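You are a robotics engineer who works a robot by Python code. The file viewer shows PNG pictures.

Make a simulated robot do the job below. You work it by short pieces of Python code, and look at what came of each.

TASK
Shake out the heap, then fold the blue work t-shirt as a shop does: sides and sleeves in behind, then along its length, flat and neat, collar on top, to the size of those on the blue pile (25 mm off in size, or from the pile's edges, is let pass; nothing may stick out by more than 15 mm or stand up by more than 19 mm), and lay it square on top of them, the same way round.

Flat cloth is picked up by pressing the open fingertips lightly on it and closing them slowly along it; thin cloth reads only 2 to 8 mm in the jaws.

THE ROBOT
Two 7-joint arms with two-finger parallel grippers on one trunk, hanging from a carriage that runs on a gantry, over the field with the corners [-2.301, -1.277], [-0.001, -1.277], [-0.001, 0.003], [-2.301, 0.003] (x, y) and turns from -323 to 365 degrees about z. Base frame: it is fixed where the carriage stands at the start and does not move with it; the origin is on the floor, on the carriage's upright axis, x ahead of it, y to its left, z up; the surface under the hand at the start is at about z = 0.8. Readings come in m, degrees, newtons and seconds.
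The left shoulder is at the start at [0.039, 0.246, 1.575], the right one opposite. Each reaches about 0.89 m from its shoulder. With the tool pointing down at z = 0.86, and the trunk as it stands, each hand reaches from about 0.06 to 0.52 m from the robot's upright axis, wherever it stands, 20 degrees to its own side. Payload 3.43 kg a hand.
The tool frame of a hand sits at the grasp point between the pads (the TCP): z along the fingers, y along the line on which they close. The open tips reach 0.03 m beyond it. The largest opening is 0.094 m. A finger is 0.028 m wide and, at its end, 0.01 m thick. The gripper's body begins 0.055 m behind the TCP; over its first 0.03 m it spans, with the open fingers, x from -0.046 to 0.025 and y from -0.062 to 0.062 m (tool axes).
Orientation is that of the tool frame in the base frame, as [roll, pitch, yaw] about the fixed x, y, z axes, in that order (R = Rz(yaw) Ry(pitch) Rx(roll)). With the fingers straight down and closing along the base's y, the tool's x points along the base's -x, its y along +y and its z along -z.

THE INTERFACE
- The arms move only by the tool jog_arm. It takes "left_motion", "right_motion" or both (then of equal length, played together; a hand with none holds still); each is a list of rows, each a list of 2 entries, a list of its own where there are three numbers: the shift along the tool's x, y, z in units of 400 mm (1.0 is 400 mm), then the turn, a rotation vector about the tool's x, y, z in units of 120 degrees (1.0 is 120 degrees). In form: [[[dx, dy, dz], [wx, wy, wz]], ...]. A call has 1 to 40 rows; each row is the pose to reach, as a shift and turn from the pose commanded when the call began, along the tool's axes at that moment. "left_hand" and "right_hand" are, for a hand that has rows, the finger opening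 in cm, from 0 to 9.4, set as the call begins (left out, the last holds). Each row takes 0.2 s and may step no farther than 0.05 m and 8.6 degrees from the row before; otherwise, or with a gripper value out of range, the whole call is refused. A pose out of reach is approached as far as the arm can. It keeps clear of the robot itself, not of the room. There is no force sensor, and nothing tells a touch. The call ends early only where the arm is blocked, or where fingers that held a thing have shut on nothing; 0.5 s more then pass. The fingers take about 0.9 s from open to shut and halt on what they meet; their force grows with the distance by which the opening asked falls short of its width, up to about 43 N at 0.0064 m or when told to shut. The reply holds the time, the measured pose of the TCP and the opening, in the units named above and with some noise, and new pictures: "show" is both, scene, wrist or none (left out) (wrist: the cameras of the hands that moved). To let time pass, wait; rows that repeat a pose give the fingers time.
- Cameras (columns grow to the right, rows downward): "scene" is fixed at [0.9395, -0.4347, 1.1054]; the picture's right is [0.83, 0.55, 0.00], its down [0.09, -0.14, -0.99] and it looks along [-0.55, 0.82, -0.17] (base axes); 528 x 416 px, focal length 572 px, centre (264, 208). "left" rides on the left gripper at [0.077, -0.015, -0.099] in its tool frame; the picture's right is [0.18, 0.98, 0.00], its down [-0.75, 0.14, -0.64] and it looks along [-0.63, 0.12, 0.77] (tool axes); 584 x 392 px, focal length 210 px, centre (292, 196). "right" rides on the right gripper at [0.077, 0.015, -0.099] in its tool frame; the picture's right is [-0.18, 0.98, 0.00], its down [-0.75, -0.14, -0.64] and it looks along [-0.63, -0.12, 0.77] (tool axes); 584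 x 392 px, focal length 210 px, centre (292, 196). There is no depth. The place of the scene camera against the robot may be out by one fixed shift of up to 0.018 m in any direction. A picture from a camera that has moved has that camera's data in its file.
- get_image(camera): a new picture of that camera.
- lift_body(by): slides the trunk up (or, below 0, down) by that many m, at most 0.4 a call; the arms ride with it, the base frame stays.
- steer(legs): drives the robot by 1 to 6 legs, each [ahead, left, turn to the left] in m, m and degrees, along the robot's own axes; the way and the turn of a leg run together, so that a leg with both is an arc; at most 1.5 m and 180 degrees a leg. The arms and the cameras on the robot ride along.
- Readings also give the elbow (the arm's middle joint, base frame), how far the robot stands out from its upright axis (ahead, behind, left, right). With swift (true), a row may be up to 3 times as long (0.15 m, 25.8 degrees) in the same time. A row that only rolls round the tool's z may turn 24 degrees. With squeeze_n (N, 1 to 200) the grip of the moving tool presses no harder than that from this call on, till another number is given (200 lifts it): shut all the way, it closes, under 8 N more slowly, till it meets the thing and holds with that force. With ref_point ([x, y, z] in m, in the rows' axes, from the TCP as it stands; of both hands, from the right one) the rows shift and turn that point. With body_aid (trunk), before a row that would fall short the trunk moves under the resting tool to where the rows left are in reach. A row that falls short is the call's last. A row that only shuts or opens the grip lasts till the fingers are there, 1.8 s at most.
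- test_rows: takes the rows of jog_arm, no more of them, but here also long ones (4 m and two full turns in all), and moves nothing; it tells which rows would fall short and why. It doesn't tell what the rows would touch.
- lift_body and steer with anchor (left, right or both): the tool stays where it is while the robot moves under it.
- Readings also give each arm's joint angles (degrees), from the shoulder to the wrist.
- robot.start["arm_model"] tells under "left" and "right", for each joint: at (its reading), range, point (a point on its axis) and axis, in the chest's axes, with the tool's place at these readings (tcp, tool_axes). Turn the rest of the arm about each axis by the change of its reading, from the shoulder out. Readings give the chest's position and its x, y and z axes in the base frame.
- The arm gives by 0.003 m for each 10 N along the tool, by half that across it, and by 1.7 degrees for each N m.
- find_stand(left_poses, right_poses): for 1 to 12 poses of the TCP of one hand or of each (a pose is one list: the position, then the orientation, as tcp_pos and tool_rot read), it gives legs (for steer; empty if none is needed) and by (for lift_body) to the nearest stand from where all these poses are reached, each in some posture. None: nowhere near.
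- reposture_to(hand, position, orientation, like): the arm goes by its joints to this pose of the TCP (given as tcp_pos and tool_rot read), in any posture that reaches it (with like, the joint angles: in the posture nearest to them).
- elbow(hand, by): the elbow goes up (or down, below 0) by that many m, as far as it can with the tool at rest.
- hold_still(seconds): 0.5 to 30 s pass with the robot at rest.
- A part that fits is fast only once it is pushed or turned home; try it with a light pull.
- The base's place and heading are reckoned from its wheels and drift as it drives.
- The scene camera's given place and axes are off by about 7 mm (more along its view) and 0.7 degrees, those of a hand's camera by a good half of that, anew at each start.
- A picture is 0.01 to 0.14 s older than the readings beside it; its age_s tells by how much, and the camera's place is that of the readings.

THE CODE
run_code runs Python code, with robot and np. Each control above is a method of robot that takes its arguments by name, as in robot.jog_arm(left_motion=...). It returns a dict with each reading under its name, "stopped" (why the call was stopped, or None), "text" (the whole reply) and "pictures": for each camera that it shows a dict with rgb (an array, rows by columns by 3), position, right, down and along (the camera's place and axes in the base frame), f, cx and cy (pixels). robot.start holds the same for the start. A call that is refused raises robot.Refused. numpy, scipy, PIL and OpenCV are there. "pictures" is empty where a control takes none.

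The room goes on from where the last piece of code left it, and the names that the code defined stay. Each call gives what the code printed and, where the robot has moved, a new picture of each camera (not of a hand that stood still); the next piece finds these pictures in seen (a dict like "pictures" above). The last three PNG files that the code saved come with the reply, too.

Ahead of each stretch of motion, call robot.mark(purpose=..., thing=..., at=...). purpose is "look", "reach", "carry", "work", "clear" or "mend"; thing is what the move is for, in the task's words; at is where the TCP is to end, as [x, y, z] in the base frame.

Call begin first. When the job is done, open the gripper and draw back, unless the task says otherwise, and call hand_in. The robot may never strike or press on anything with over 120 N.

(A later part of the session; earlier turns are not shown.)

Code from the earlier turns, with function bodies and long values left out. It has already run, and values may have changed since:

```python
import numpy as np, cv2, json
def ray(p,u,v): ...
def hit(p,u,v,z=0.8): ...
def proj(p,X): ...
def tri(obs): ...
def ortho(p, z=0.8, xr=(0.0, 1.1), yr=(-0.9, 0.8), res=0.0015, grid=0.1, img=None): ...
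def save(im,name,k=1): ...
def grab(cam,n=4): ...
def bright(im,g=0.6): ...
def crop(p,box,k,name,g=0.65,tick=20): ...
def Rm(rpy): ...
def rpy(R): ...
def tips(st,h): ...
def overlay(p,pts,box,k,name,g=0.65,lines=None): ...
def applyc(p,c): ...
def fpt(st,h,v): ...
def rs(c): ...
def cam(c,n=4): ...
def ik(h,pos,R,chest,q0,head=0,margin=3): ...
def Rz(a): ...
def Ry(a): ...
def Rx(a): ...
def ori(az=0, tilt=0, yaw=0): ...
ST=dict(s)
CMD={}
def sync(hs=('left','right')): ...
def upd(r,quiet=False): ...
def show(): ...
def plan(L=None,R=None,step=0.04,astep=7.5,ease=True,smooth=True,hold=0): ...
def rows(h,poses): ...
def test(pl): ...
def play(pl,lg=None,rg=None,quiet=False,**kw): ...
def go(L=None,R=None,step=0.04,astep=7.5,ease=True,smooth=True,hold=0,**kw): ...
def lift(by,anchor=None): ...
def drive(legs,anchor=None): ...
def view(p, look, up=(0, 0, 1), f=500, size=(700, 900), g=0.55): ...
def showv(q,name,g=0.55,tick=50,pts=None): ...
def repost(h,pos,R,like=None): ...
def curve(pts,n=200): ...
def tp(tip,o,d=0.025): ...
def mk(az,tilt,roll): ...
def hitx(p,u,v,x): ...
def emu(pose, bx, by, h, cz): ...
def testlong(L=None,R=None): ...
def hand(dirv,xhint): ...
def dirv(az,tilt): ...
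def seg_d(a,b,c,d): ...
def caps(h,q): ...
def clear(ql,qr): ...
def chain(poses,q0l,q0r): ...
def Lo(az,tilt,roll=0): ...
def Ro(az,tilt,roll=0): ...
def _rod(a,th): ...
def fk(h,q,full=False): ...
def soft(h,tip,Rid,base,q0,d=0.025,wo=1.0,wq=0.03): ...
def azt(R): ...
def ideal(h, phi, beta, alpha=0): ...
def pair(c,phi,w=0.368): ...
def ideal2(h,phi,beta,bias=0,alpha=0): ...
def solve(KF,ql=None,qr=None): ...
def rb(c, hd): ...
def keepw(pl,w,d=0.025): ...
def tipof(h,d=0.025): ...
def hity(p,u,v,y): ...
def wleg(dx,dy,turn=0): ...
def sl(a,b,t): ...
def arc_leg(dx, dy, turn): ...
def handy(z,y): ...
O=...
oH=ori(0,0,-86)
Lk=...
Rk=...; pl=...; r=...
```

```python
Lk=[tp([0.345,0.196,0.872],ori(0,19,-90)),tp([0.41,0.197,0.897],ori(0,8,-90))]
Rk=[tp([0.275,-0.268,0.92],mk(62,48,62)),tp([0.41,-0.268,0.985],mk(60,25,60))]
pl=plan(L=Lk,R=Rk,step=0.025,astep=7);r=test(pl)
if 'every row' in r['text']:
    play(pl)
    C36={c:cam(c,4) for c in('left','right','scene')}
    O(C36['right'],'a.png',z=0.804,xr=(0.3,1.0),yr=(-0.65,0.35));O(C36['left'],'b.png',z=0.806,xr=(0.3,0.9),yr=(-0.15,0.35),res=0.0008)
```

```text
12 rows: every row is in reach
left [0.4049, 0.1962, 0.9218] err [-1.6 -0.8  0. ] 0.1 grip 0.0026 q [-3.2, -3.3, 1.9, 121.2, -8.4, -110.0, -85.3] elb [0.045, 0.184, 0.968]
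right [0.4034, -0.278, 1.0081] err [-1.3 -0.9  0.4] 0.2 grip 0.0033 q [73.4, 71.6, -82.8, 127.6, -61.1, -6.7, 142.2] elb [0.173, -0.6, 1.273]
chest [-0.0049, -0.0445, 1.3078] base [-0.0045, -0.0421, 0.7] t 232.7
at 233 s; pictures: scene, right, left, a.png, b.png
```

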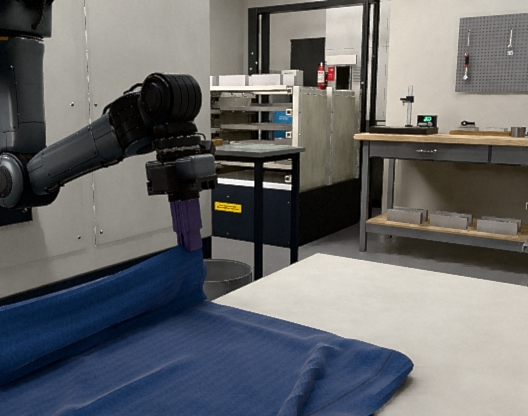

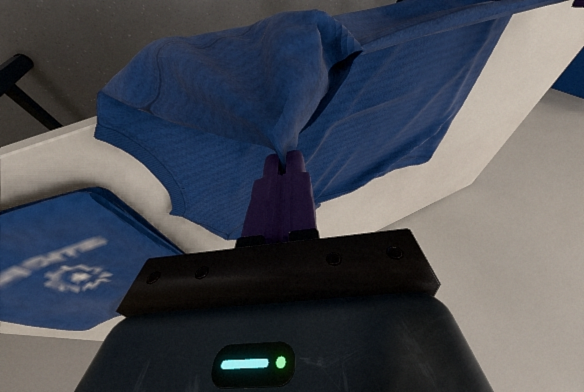

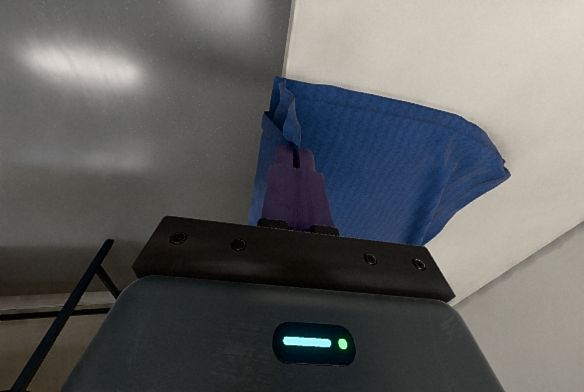

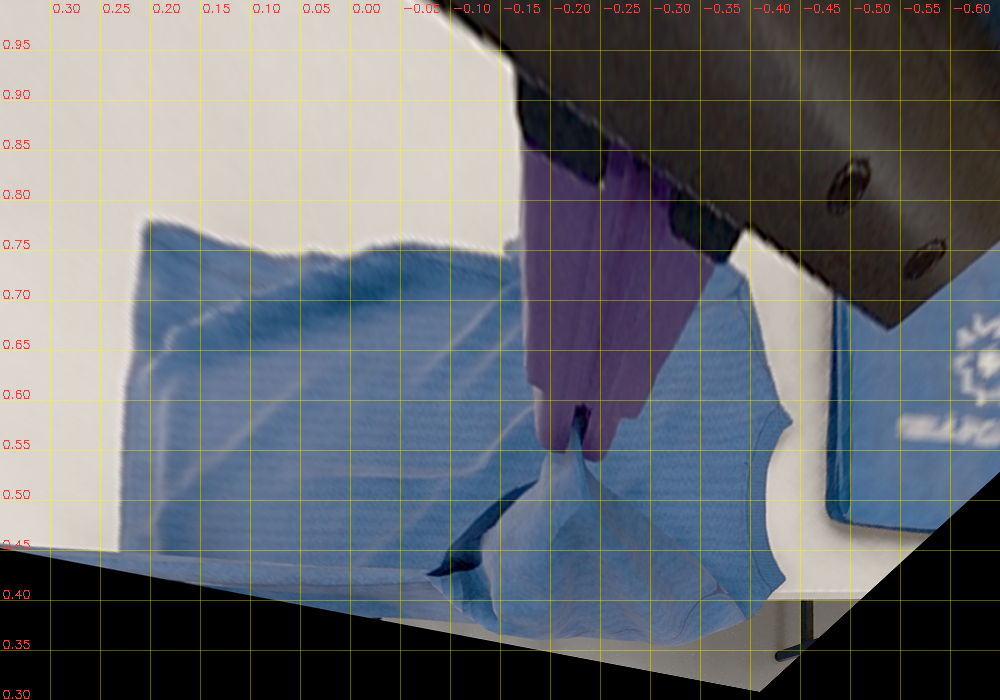

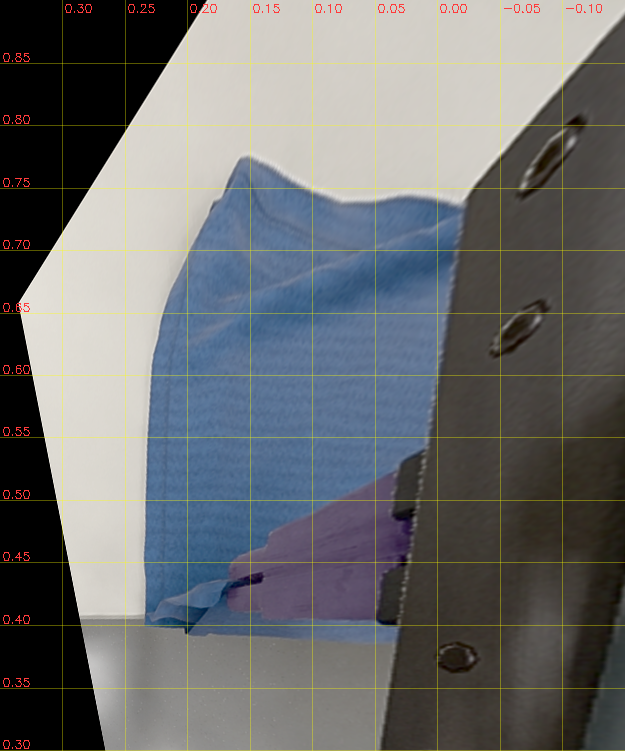

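```python
Lk=[tp([0.452,0.20,0.868],ori(0,0,-90)),tp([0.472,0.202,0.822],ori(0,-8,-90))]
Rk=[tp([0.50,-0.277,0.925],mk(60,14,62)),tp([0.553,-0.283,0.822],ori(0,0,-5))]
pl=plan(L=Lk,R=Rk,step=0.02,astep=7);r=test(pl)
if 'every row' in r['text']:
    play(pl)
    C37={c:cam(c,4) for c in('left','right','scene')}
    O(C37['right'],'a.png',z=0.808,xr=(0.4,0.9),yr=(-0.5,0.0),res=0.0006);O(C37['left'],'b.png',z=0.808,xr=(0.3,0.8),yr=(-0.05,0.3),res=0.0006)
```

```text
13 rows: every row is in reach
left [0.4744, 0.2014, 0.8463] err [-1.1 -0.6 -0.5] 0.6 grip 0.0026 q [13.2, -1.9, 2.5, 89.7, -7.9, -110.4, -84.8] elb [0.141, 0.194, 0.985]
right [0.5517, -0.2834, 0.8473] err [-1.3 -0.4  0.3] 0.4 grip 0.0033 q [71.9, 31.2, -94.5, 67.0, -70.7, -8.8, 130.3] elb [0.33, -0.436, 1.21]
chest [-0.0048, -0.0446, 1.3073] base [-0.0045, -0.0421, 0.7] t 236.5
at 237 s; pictures: scene, right, left, a.png, b.png
```

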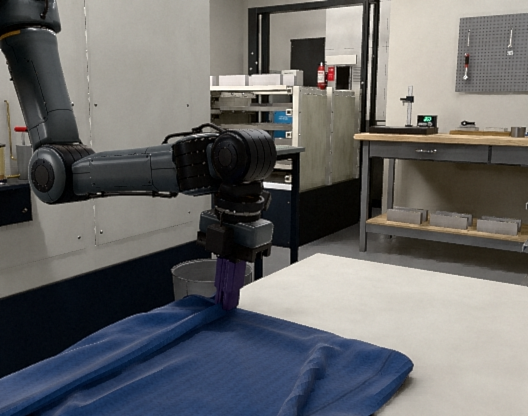

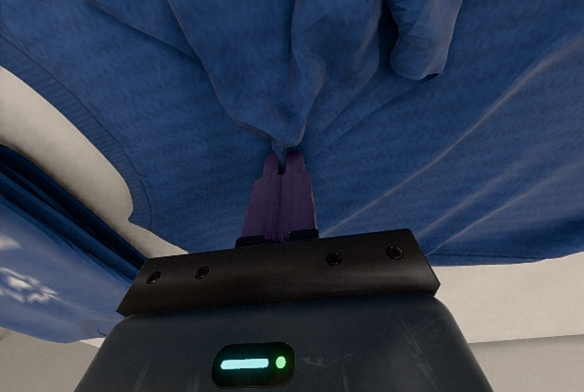

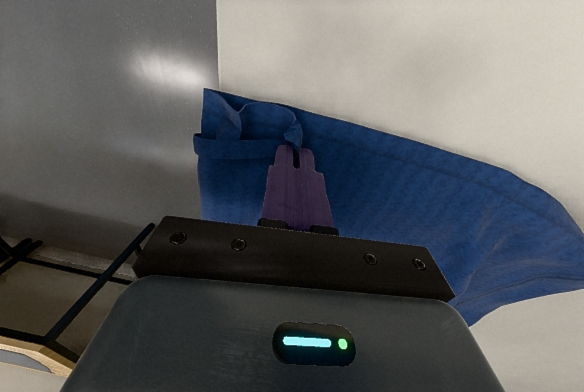

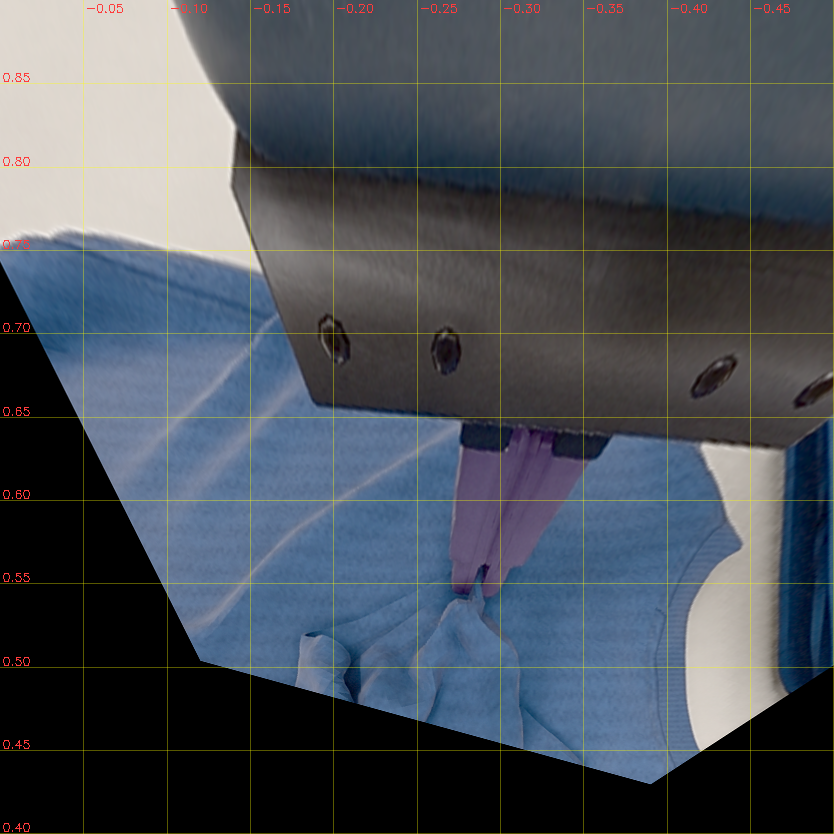

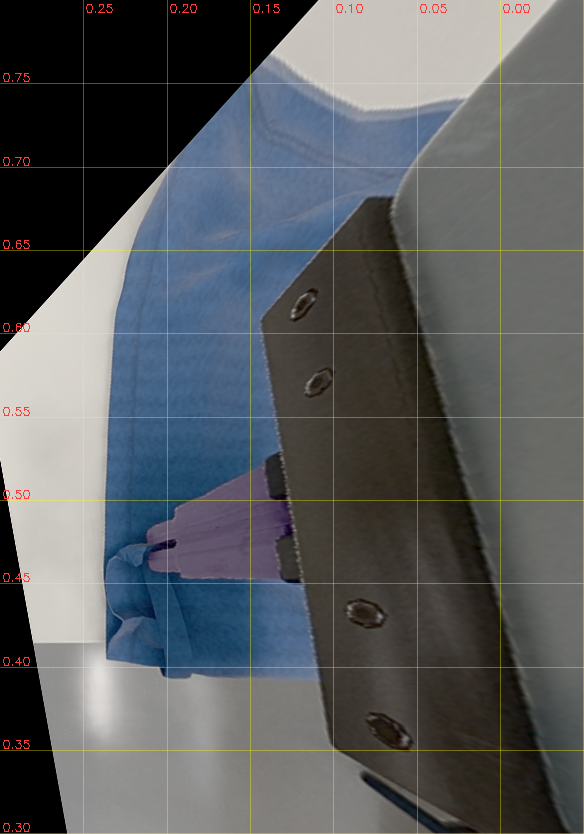

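```python
go(R=[(CMD['right'][0]+[0.012,0,0.002],None)],L=[(CMD['left'][0]+[0.002,-0.003,0],None)],step=0.012,quiet=True)
robot.mark(purpose='reach',thing='far side of the t-shirt: hem corner and sleeve',at=[0.74,0.17,0.84])
pL,oL=CMD['left'];pR,oR=CMD['right']
pl=plan(L=[(pL+[0.010,0,0.035],ori(0,-3,-90)),([0.56,0.20,0.95],ori(0,8,-90)),([0.64,0.19,1.03],ori(0,16,-90))],
        R=[(pR+[0,0,0.04],oR),([0.52,-0.29,0.96],mk(75,8,78)),([0.44,-0.29,1.05],mk(75,16,75))],step=0.035,astep=7.5)
pl={h:[CMD[h]]*3+v for h,v in pl.items()};r=test(pl)
if 'every row' in r['text']:
    play(pl,lg=3.6,rg=3.6)
    C38={c:cam(c,6) for c in('left','right','scene')}
    O(C38['left'],'a.png',z=0.81,xr=(0.3,0.9),yr=(-0.25,0.3),res=0.0007,g=0.45);O(C38['right'],'b.png',z=0.81,xr=(0.3,0.9),yr=(-0.5,0.25),res=0.0007,g=0.45)
```

```text
12 rows: every row is in reach
left [0.6388, 0.1893, 1.0308] err [-1.2 -0.7  0.8] 0.4 grip 0.0356 q [36.9, -1.8, 0.4, 84.0, -7.7, -105.0, -82.9] elb [0.261, 0.194, 1.055]
right [0.4384, -0.2901, 1.0498] err [-1.6 -0.1 -0.2] 0.4 grip 0.0363 q [89.6, 62.2, -89.3, 117.2, -75.2, 5.0, 146.1] elb [0.227, -0.573, 1.306]
chest [-0.0047, -0.0444, 1.307] base [-0.0045, -0.0421, 0.7] t 241.2
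at 241 s; pictures: scene, right, left, a.png, b.png
```

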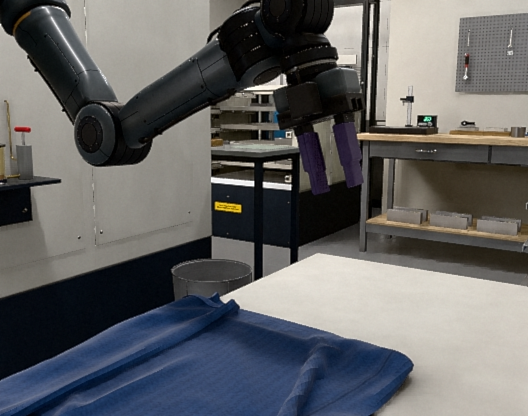

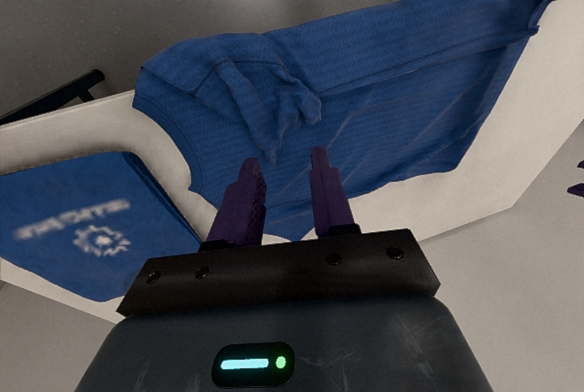

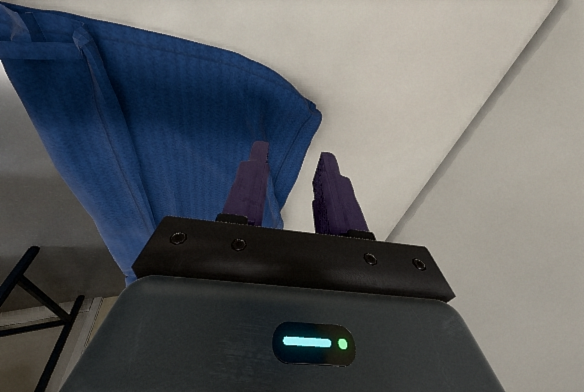

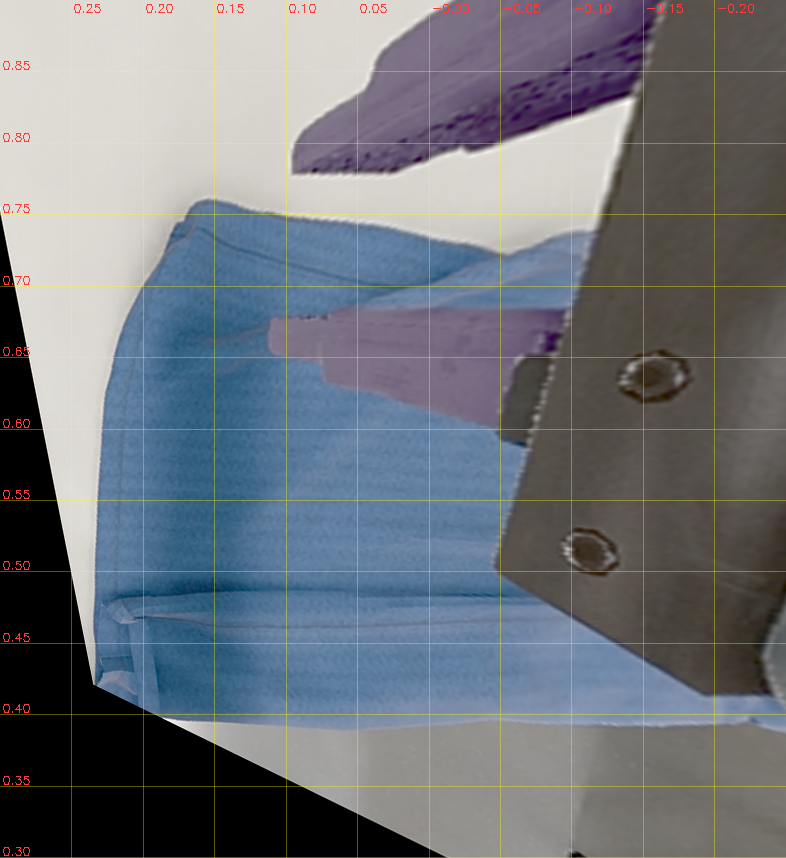

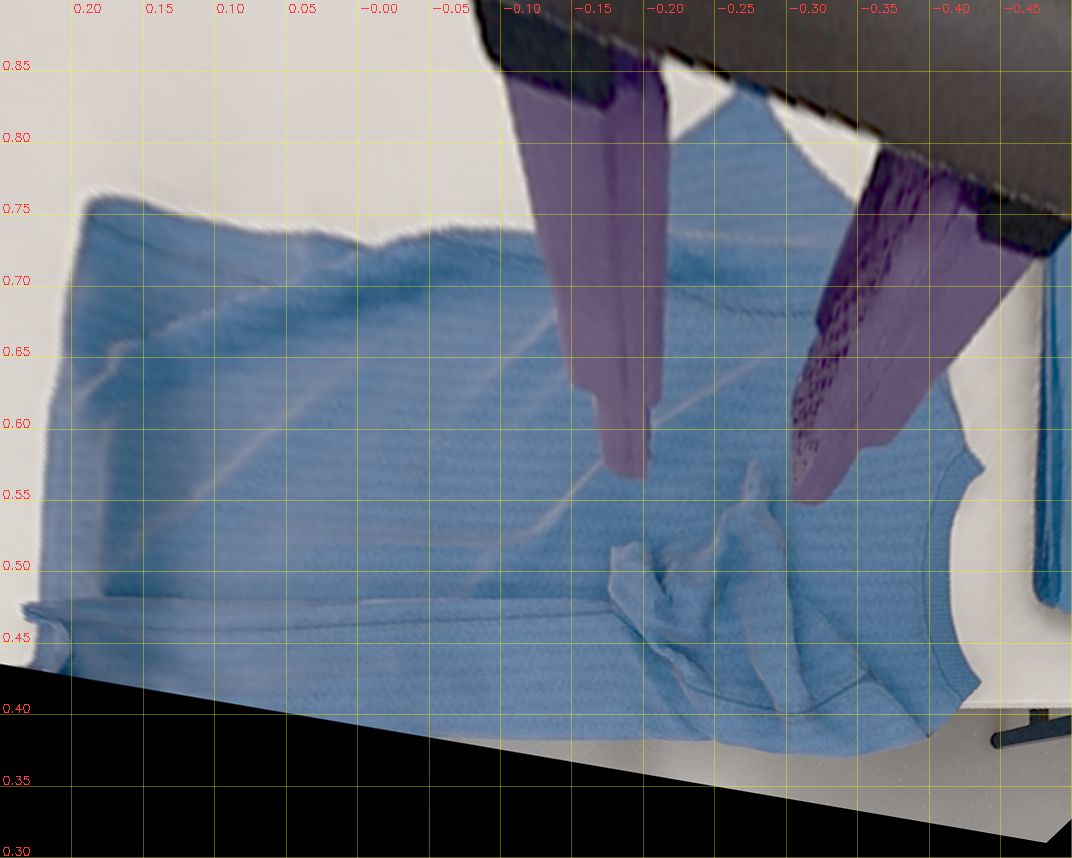

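```python
C38r=cam('right',12)
O(C38r,'a.png',z=0.812,xr=(0.35,0.6),yr=(-0.45,-0.12),res=0.0003,g=0.45,grid=0.05)
crop(C38r,(130,15,340,180),5.5,'b.png',g=0.5)
```

```text
at 241 s; pictures: a.png, b.png
```

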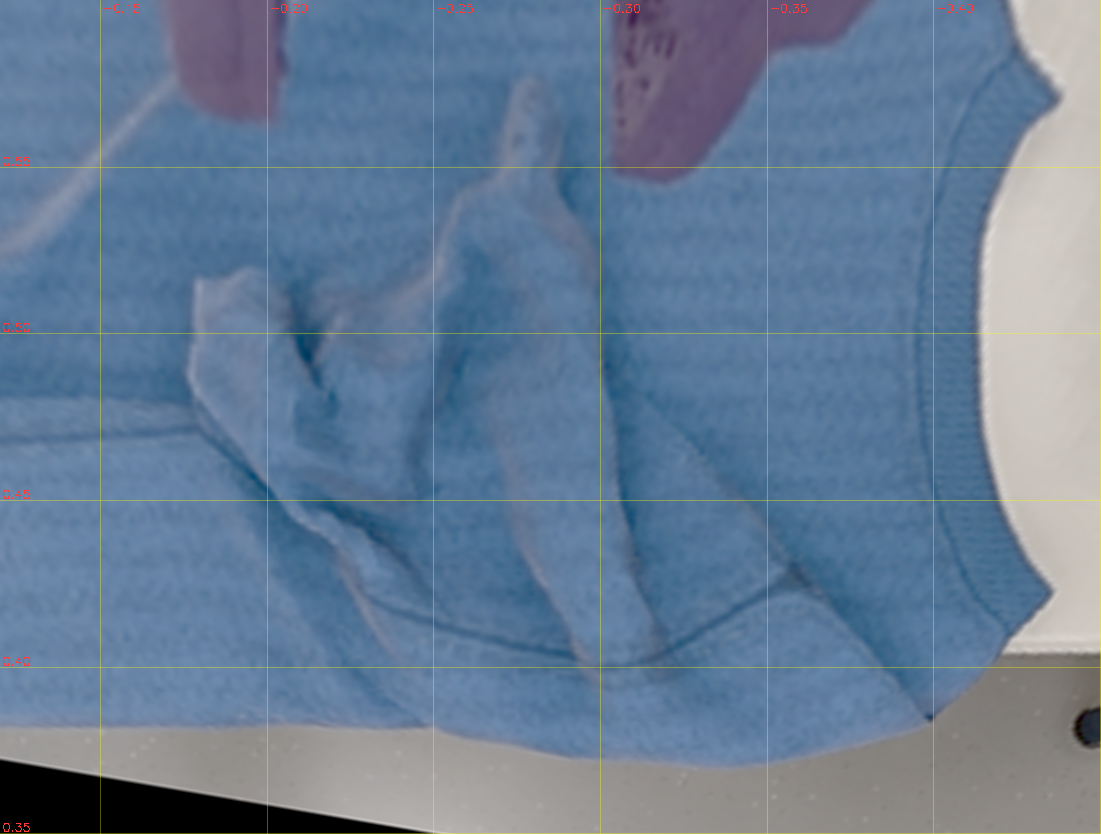

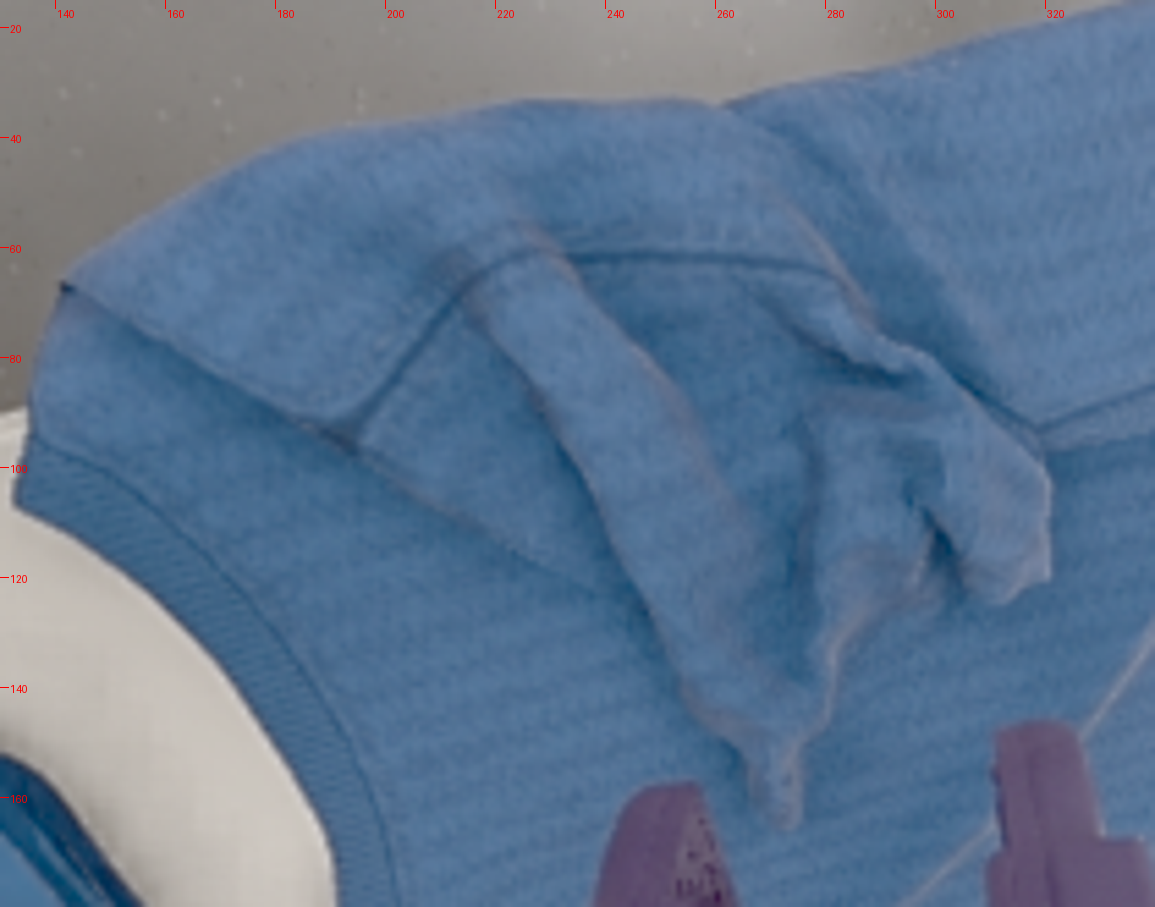

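```python
robot.mark(purpose='work',thing='pat the near sleeve flat',at=[0.47,-0.287,0.84])
pl=plan(R=[([0.455,-0.30,0.97],mk(75,8,30)),([0.47,-0.29,0.895],ori(0,0,98))],step=0.035,astep=8);r=test(pl)
def gray(im): return cv2.cvtColor(im,cv2.COLOR_RGB2GRAY).astype(np.float32)
def grip_mask(p):
    im=p['rgb'].astype(int);r,g,b=im[...,0],im[...,1],im[...,2]
    return ((b>r+12)&(g>r+2)).astype(np.uint8)
def sweep(ps,xr,yr,zs,res=0.001,win=13,hp=6):
    S=[]
    G=[np.log(gray(p['rgb'])+8) for p in ps];M=[cv2.erode(grip_mask(p),np.ones((3,3),np.uint8)).astype(np.float32) for p in ps]
    for z in zs:
        I=[];W=[]
        for p,g,m in zip(ps,G,M):
            a=ortho(p,z,xr,yr,res,None,img=g);w=(ortho(p,z,xr,yr,res,None,img=m)>0.9).astype(np.float32)
            a=cv2.GaussianBlur(a*w,(0,0),1.0)/(cv2.GaussianBlur(w,(0,0),1.0)+1e-3)-cv2.GaussianBlur(a*w,(0,0),hp)/(cv2.GaussianBlur(w,(0,0),hp)+1e-3)
            I.append(a*w);W.append(w)
        num=0;den=0
        for i in range(len(ps)):
            for j in range(i):
                w=W[i]*W[j];bl=lambda x:cv2.GaussianBlur(x*w,(0,0),win/2.5)
                c=bl(I[i]*I[j])/np.sqrt(bl(I[i]**2)*bl(I[j]**2)+1e-10);k=(bl(np.ones_like(w))>0.6)
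                num=num+c*k;den=den+k
        S.append(num/np.maximum(den,1))
    S=np.array(S);return np.array(zs)[S.argmax(0)],S.max(0)
def showh(Z,Cf,name,lo=0.80,hi=0.84,k=3,th=0.45,xr=None,yr=None,res=0.001):
    im=cv2.applyColorMap(np.clip((Z-lo)/(hi-lo)*255,0,255).astype(np.uint8),cv2.COLORMAP_TURBO)[...,::-1].copy();im[Cf<th]=0
    im=cv2.resize(im,None,fx=k,fy=k,interpolation=cv2.INTER_NEAREST)
    for r_ in range(10,Z.shape[0],20):
        for c_ in range(10,Z.shape[1],20):
            if Cf[r_,c_]>th: cv2.putText(im,f'{(Z[r_,c_]-0.8)*1000:.0f}',(c_*k-8,r_*k+4),0,0.42,(255,255,255),1)
    save(im,name)
if 'every row' in r['text']:
    play(pl,rg=4.5)
    C39=cam('right',10)
    xr,yr=(0.36,0.62),(-0.40,-0.13)
    Z,Cf=sweep([C38r,C39],xr,yr,np.arange(0.796,0.845,0.001));showh(Z,Cf,'a.png')
    O(C39,'b.png',z=0.812,xr=xr,yr=yr,res=0.001/3,g=0.45)
```

```text
14 rows: every row is in reach
left [0.6386, 0.1893, 1.0305] err [-1.4 -0.7  0.5] 0.4 grip 0.0356 q [36.8, -1.8, 0.4, 84.0, -7.8, -105.0, -82.9] elb [0.261, 0.194, 1.055]
right [0.4695, -0.2909, 0.8946] err [-0.5 -0.9 -0.4] 0.3 grip 0.0453 q [84.4, 43.1, -108.7, 96.8, -67.9, -6.8, 45.5] elb [0.306, -0.497, 1.271]
chest [-0.0047, -0.0445, 1.3072] base [-0.0045, -0.042, 0.7] t 244.5
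at 244 s; pictures: scene, right, a.png, b.png
```

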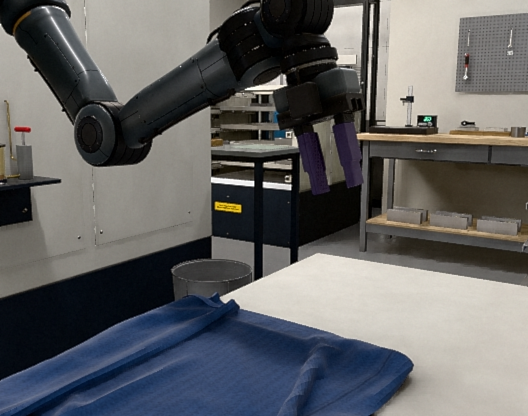

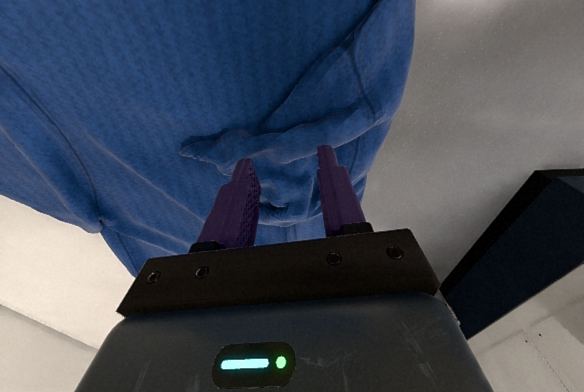

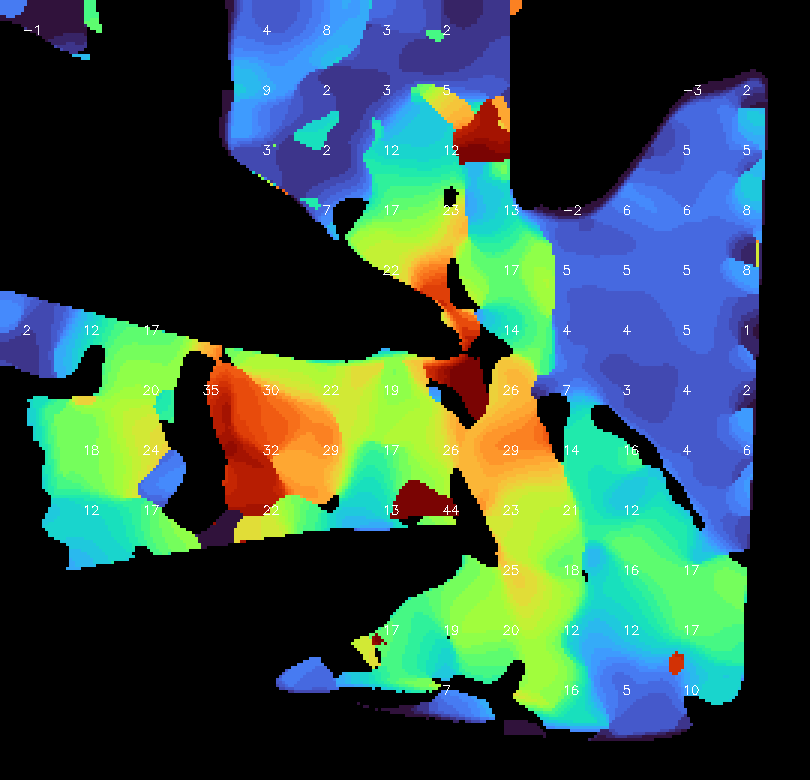

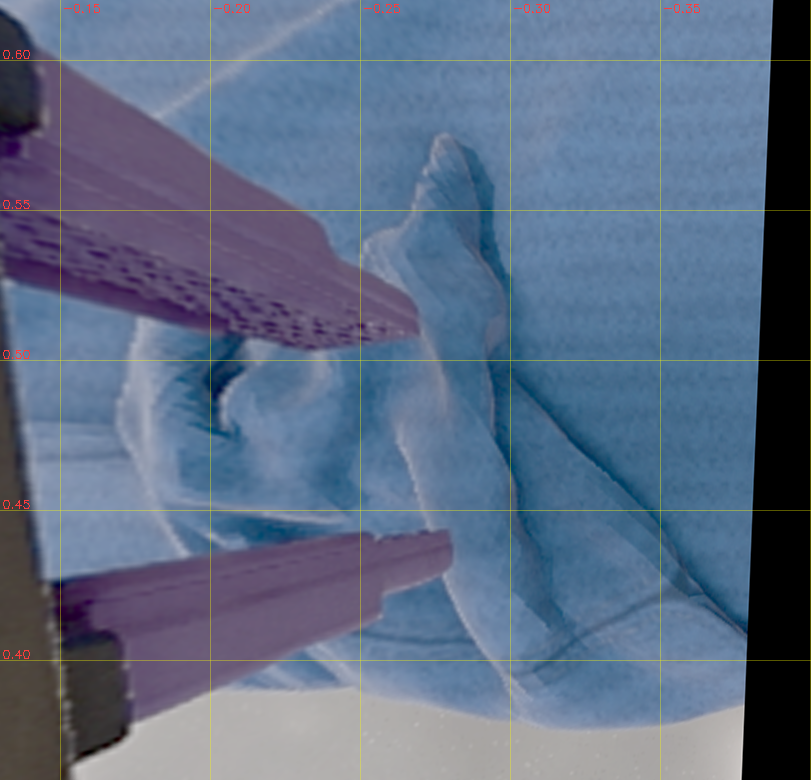

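```python
oP=ori(0,0,98)
go(R=[([0.48,-0.286,0.840],oP)],step=0.025,quiet=True);print(ST['right_tcp_pos'])
go(R=[([0.478,-0.28,0.875],oP),([0.478,-0.23,0.88],oP),([0.478,-0.205,0.872],oP)],step=0.03,quiet=True)
Ca=cam('right',8)
go(R=[([0.478,-0.205,0.843],oP)],step=0.025,quiet=True);print(ST['right_tcp_pos'])
go(R=[([0.478,-0.21,0.88],oP),([0.52,-0.25,0.96],oP)],step=0.035)
Cb=cam('right',8)
Z,Cf=sweep([Ca,Cb],xr,yr,np.arange(0.796,0.845,0.001));showh(Z,Cf,'a.png')
O(Cb,'b.png',z=0.812,xr=xr,yr=yr,res=0.001/3,g=0.45)
```

```text
[0.4791, -0.2859, 0.8403]
[0.4773, -0.2055, 0.8435]
left [0.6383, 0.1893, 1.0307] err [-1.7 -0.7  0.7] 0.3 grip 0.0356 q [37.0, -1.8, 0.5, 84.2, -7.8, -105.3, -83.0] elb [0.261, 0.194, 1.053]
right [0.5185, -0.2514, 0.9608] err [-1.5 -1.4  0.8] 0.2 grip 0.0453 q [94.5, 34.3, -111.1, 90.6, -71.2, 3.4, 48.8] elb [0.336, -0.454, 1.317]
chest [-0.0049, -0.0445, 1.3049] base [-0.0045, -0.0421, 0.7] t 249.3
at 249 s; pictures: scene, right, a.png, b.png
```

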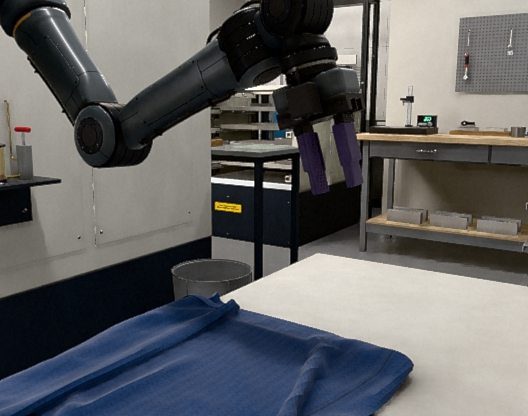

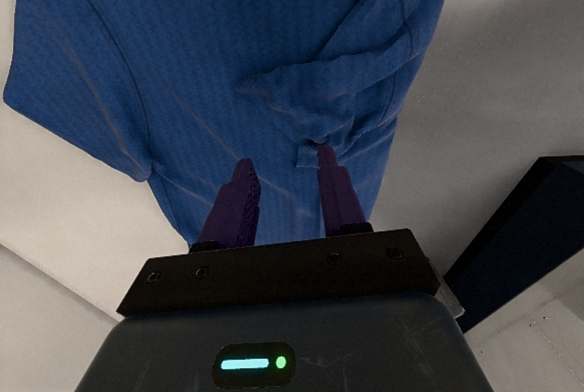

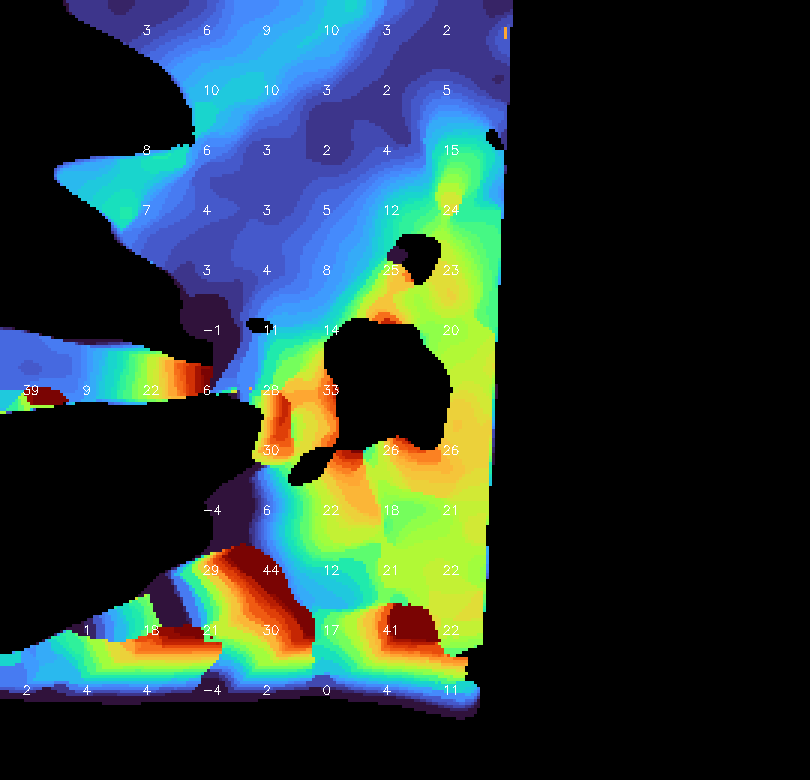

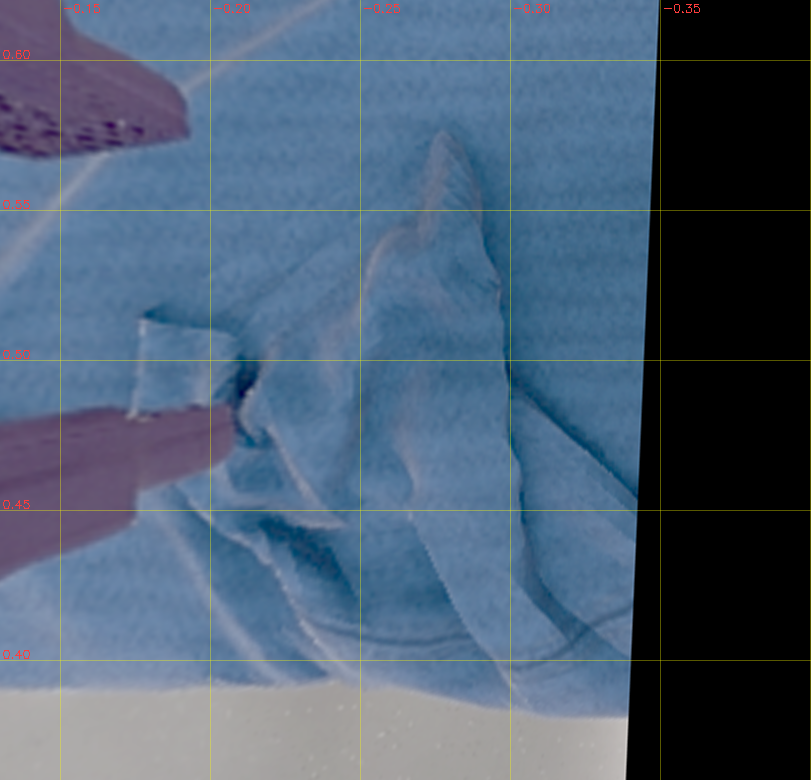

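```python
robot.mark(purpose='mend',thing='tucked top edge of the near sleeve',at=[0.452,-0.332,0.837])
oE=ori(0,0,41)
pl=plan(R=[([0.465,-0.315,0.89],ori(0,0,55)),([0.452,-0.332,0.855],oE),([0.452,-0.332,0.8365],oE)],step=0.028);r=test(pl)
if 'every row' in r['text']:
    play(pl,rg=3.0,quiet=True)
    Ca=cam('right',3);crop(Ca,(130,0,450,240),3,'a.png',g=0.5)
    go(R=[(None,None)],rg=0,quiet=True)
    go(R=[([0.452,-0.342,0.850],oE),([0.452,-0.362,0.846],ori(0,0,33))],step=0.01)
    Cb=cam('right',4);crop(Cb,(60,0,520,240),2.4,'b.png',g=0.5)
```

```text
10 rows: every row is in reach
left [0.6385, 0.1893, 1.0306] err [-1.5 -0.7  0.6] 0.3 grip 0.0356 q [36.8, -1.8, 0.5, 84.1, -7.8, -105.0, -82.9] elb [0.261, 0.194, 1.055]
right [0.4515, -0.3623, 0.8459] err [-0.5 -0.3 -0.1] 0.2 grip 0.0022 q [78.5, 51.3, -109.6, 94.2, -61.7, -9.1, 99.3] elb [0.269, -0.534, 1.25]
chest [-0.0047, -0.0444, 1.307] base [-0.0045, -0.042, 0.7] t 254.0
at 254 s; pictures: scene, right, a.png, b.png
```

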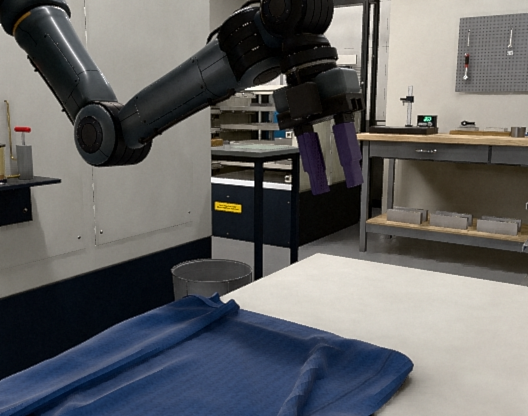

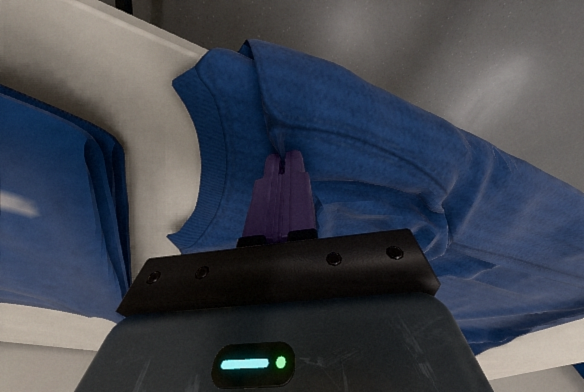

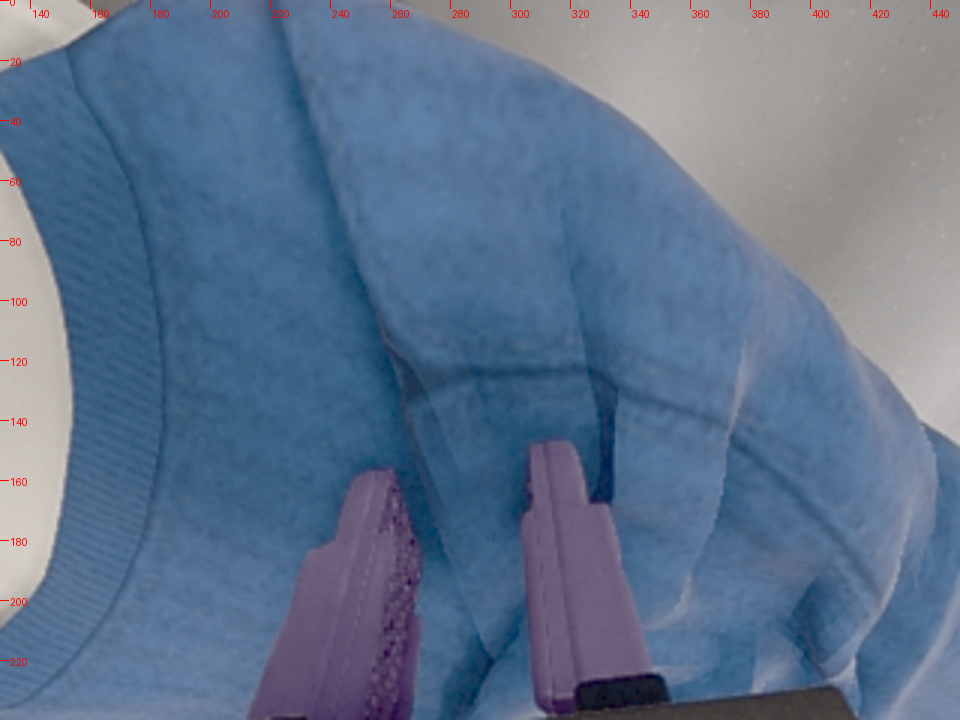

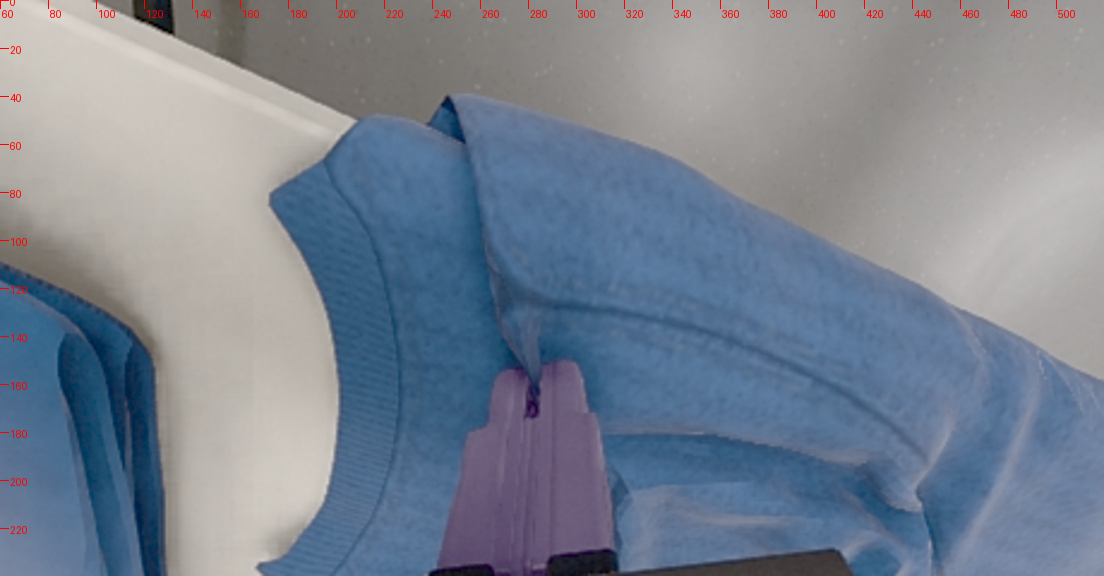

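```python
go(R=[([0.453,-0.364,0.840],ori(0,0,33))],step=0.01,quiet=True)
pl=plan(R=[([0.453,-0.364,0.875],ori(0,0,30)),([0.47,-0.30,0.97],ori(0,0,10))],step=0.035);pl={'right':[CMD['right']]*3+pl['right']}
play(pl,rg=3.0)
Ca=cam('right',8)
O(Ca,'a.png',z=0.812,xr=(0.35,0.62),yr=(-0.45,-0.12),res=0.0003,g=0.45,grid=0.05)
```

```text
left [0.6387, 0.1893, 1.0309] err [-1.3 -0.7  0.9] 0.3 grip 0.0356 q [36.8, -1.5, -0.1, 84.2, -6.1, -105.0, -84.1] elb [0.261, 0.195, 1.054]
right [0.4689, -0.3004, 0.9704] err [-1.1 -0.4  0.4] 0.3 grip 0.0304 q [93.9, 46.7, -108.1, 103.5, -74.4, -1.2, 137.0] elb [0.294, -0.514, 1.314]
chest [-0.0046, -0.0446, 1.3069] base [-0.0045, -0.0421, 0.7] t 257.6
at 258 s; pictures: scene, right, a.png
```

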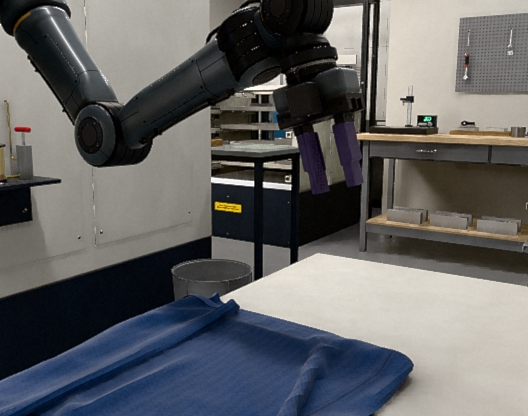

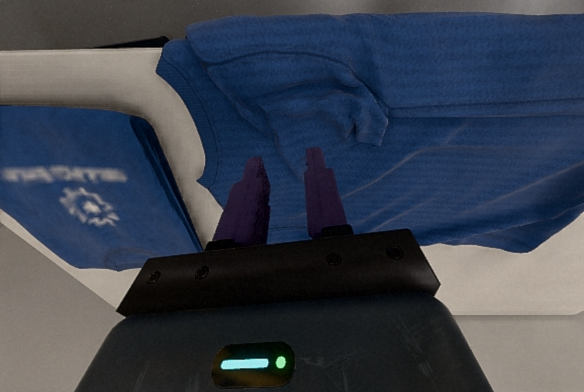

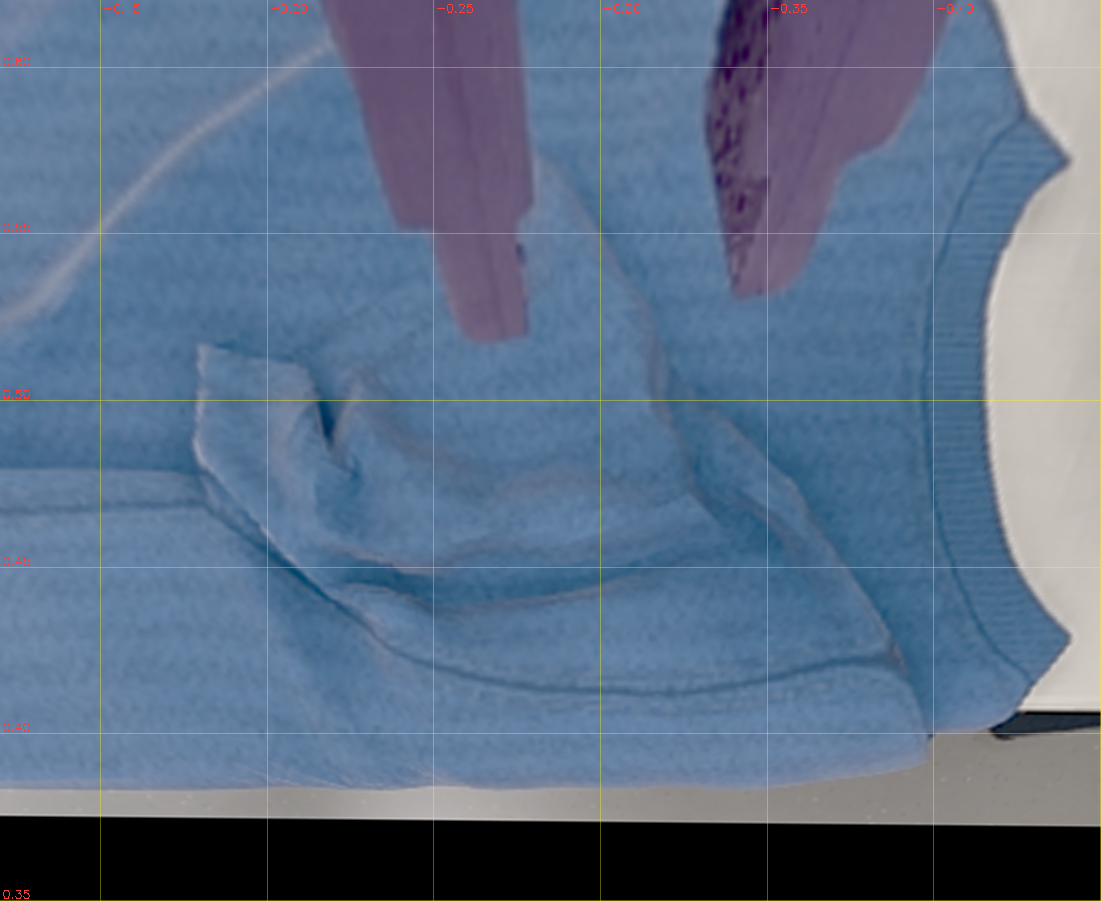

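```python
robot.mark(purpose='work',thing='smooth the near sleeve',at=[0.51,-0.16,0.845])
o0=ori(0,0,5)
pl=plan(R=[([0.478,-0.258,0.87],o0),([0.48,-0.255,0.8385],o0)],step=0.03)
play(pl,rg=0,quiet=True)
go(R=[([0.512,-0.25,0.8385],o0)],step=0.01,quiet=True);print(ST['right_tcp_pos'])
go(R=[([0.512,-0.245,0.875],o0),([0.498,-0.208,0.878],o0)],step=0.025,quiet=True)
Ca=cam('right',8)
O(Ca,'a.png',z=0.815,xr=(0.40,0.62),yr=(-0.38,-0.12),res=0.0003,g=0.45,grid=0.05)
```

```text
[0.5117, -0.2503, 0.8388]
at 262 s; pictures: scene, right, a.png
```

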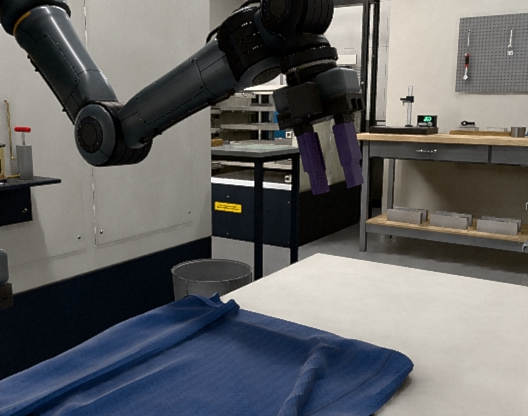

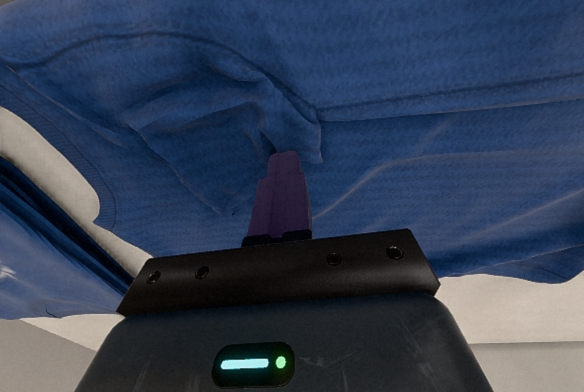

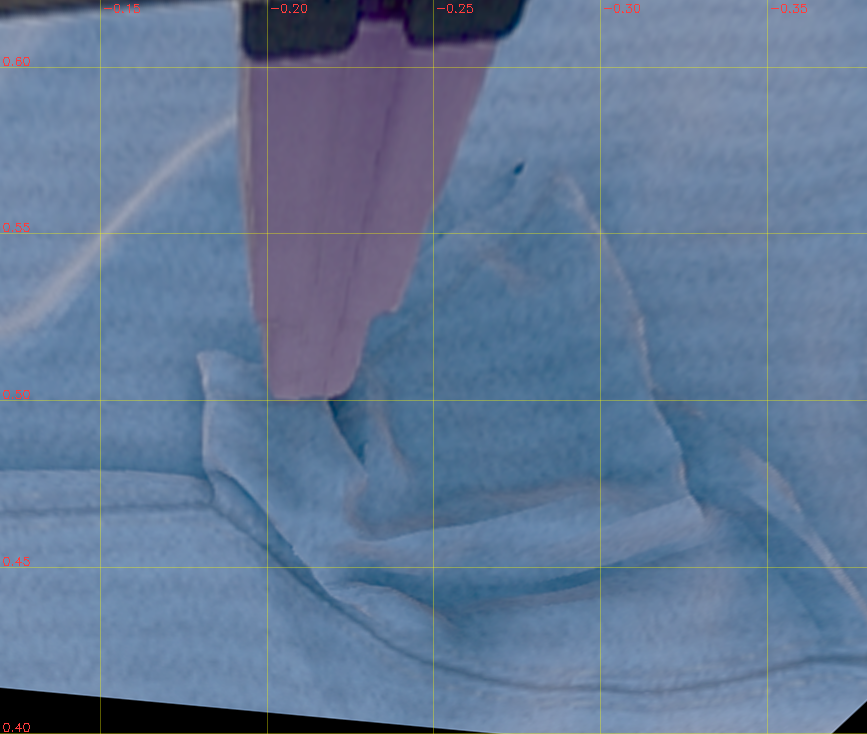

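```python
robot.mark(purpose='mend',thing='pleat at the near cuff',at=[0.53,-0.195,0.845])
go(R=[(None,None)],rg=3.8,quiet=True)
go(R=[([0.497,-0.218,0.8425],o0)],step=0.02,quiet=True)
go(R=[(None,None)],rg=0,quiet=True)
go(R=[([0.507,-0.212,0.856],o0),([0.528,-0.198,0.852],ori(0,0,15))],step=0.01)
Ca=cam('right',8)
O(Ca,'a.png',z=0.815,xr=(0.40,0.62),yr=(-0.38,-0.12),res=0.0003,g=0.45,grid=0.05)
```

```text
left [0.6385, 0.1892, 1.0306] err [-1.5 -0.8  0.6] 0.4 grip 0.0356 q [36.8, -1.5, -0.1, 84.1, -6.1, -104.9, -84.1] elb [0.26, 0.195, 1.055]
right [0.5271, -0.1986, 0.8521] err [-0.9 -0.6  0.1] 0.3 grip 0.0029 q [81.8, 22.4, -112.8, 75.3, -62.9, -1.3, 129.8] elb [0.3579, -0.389, 1.249]
chest [-0.0047, -0.0445, 1.3075] base [-0.0045, -0.0421, 0.7] t 267.4
at 267 s; pictures: scene, right, a.png
```

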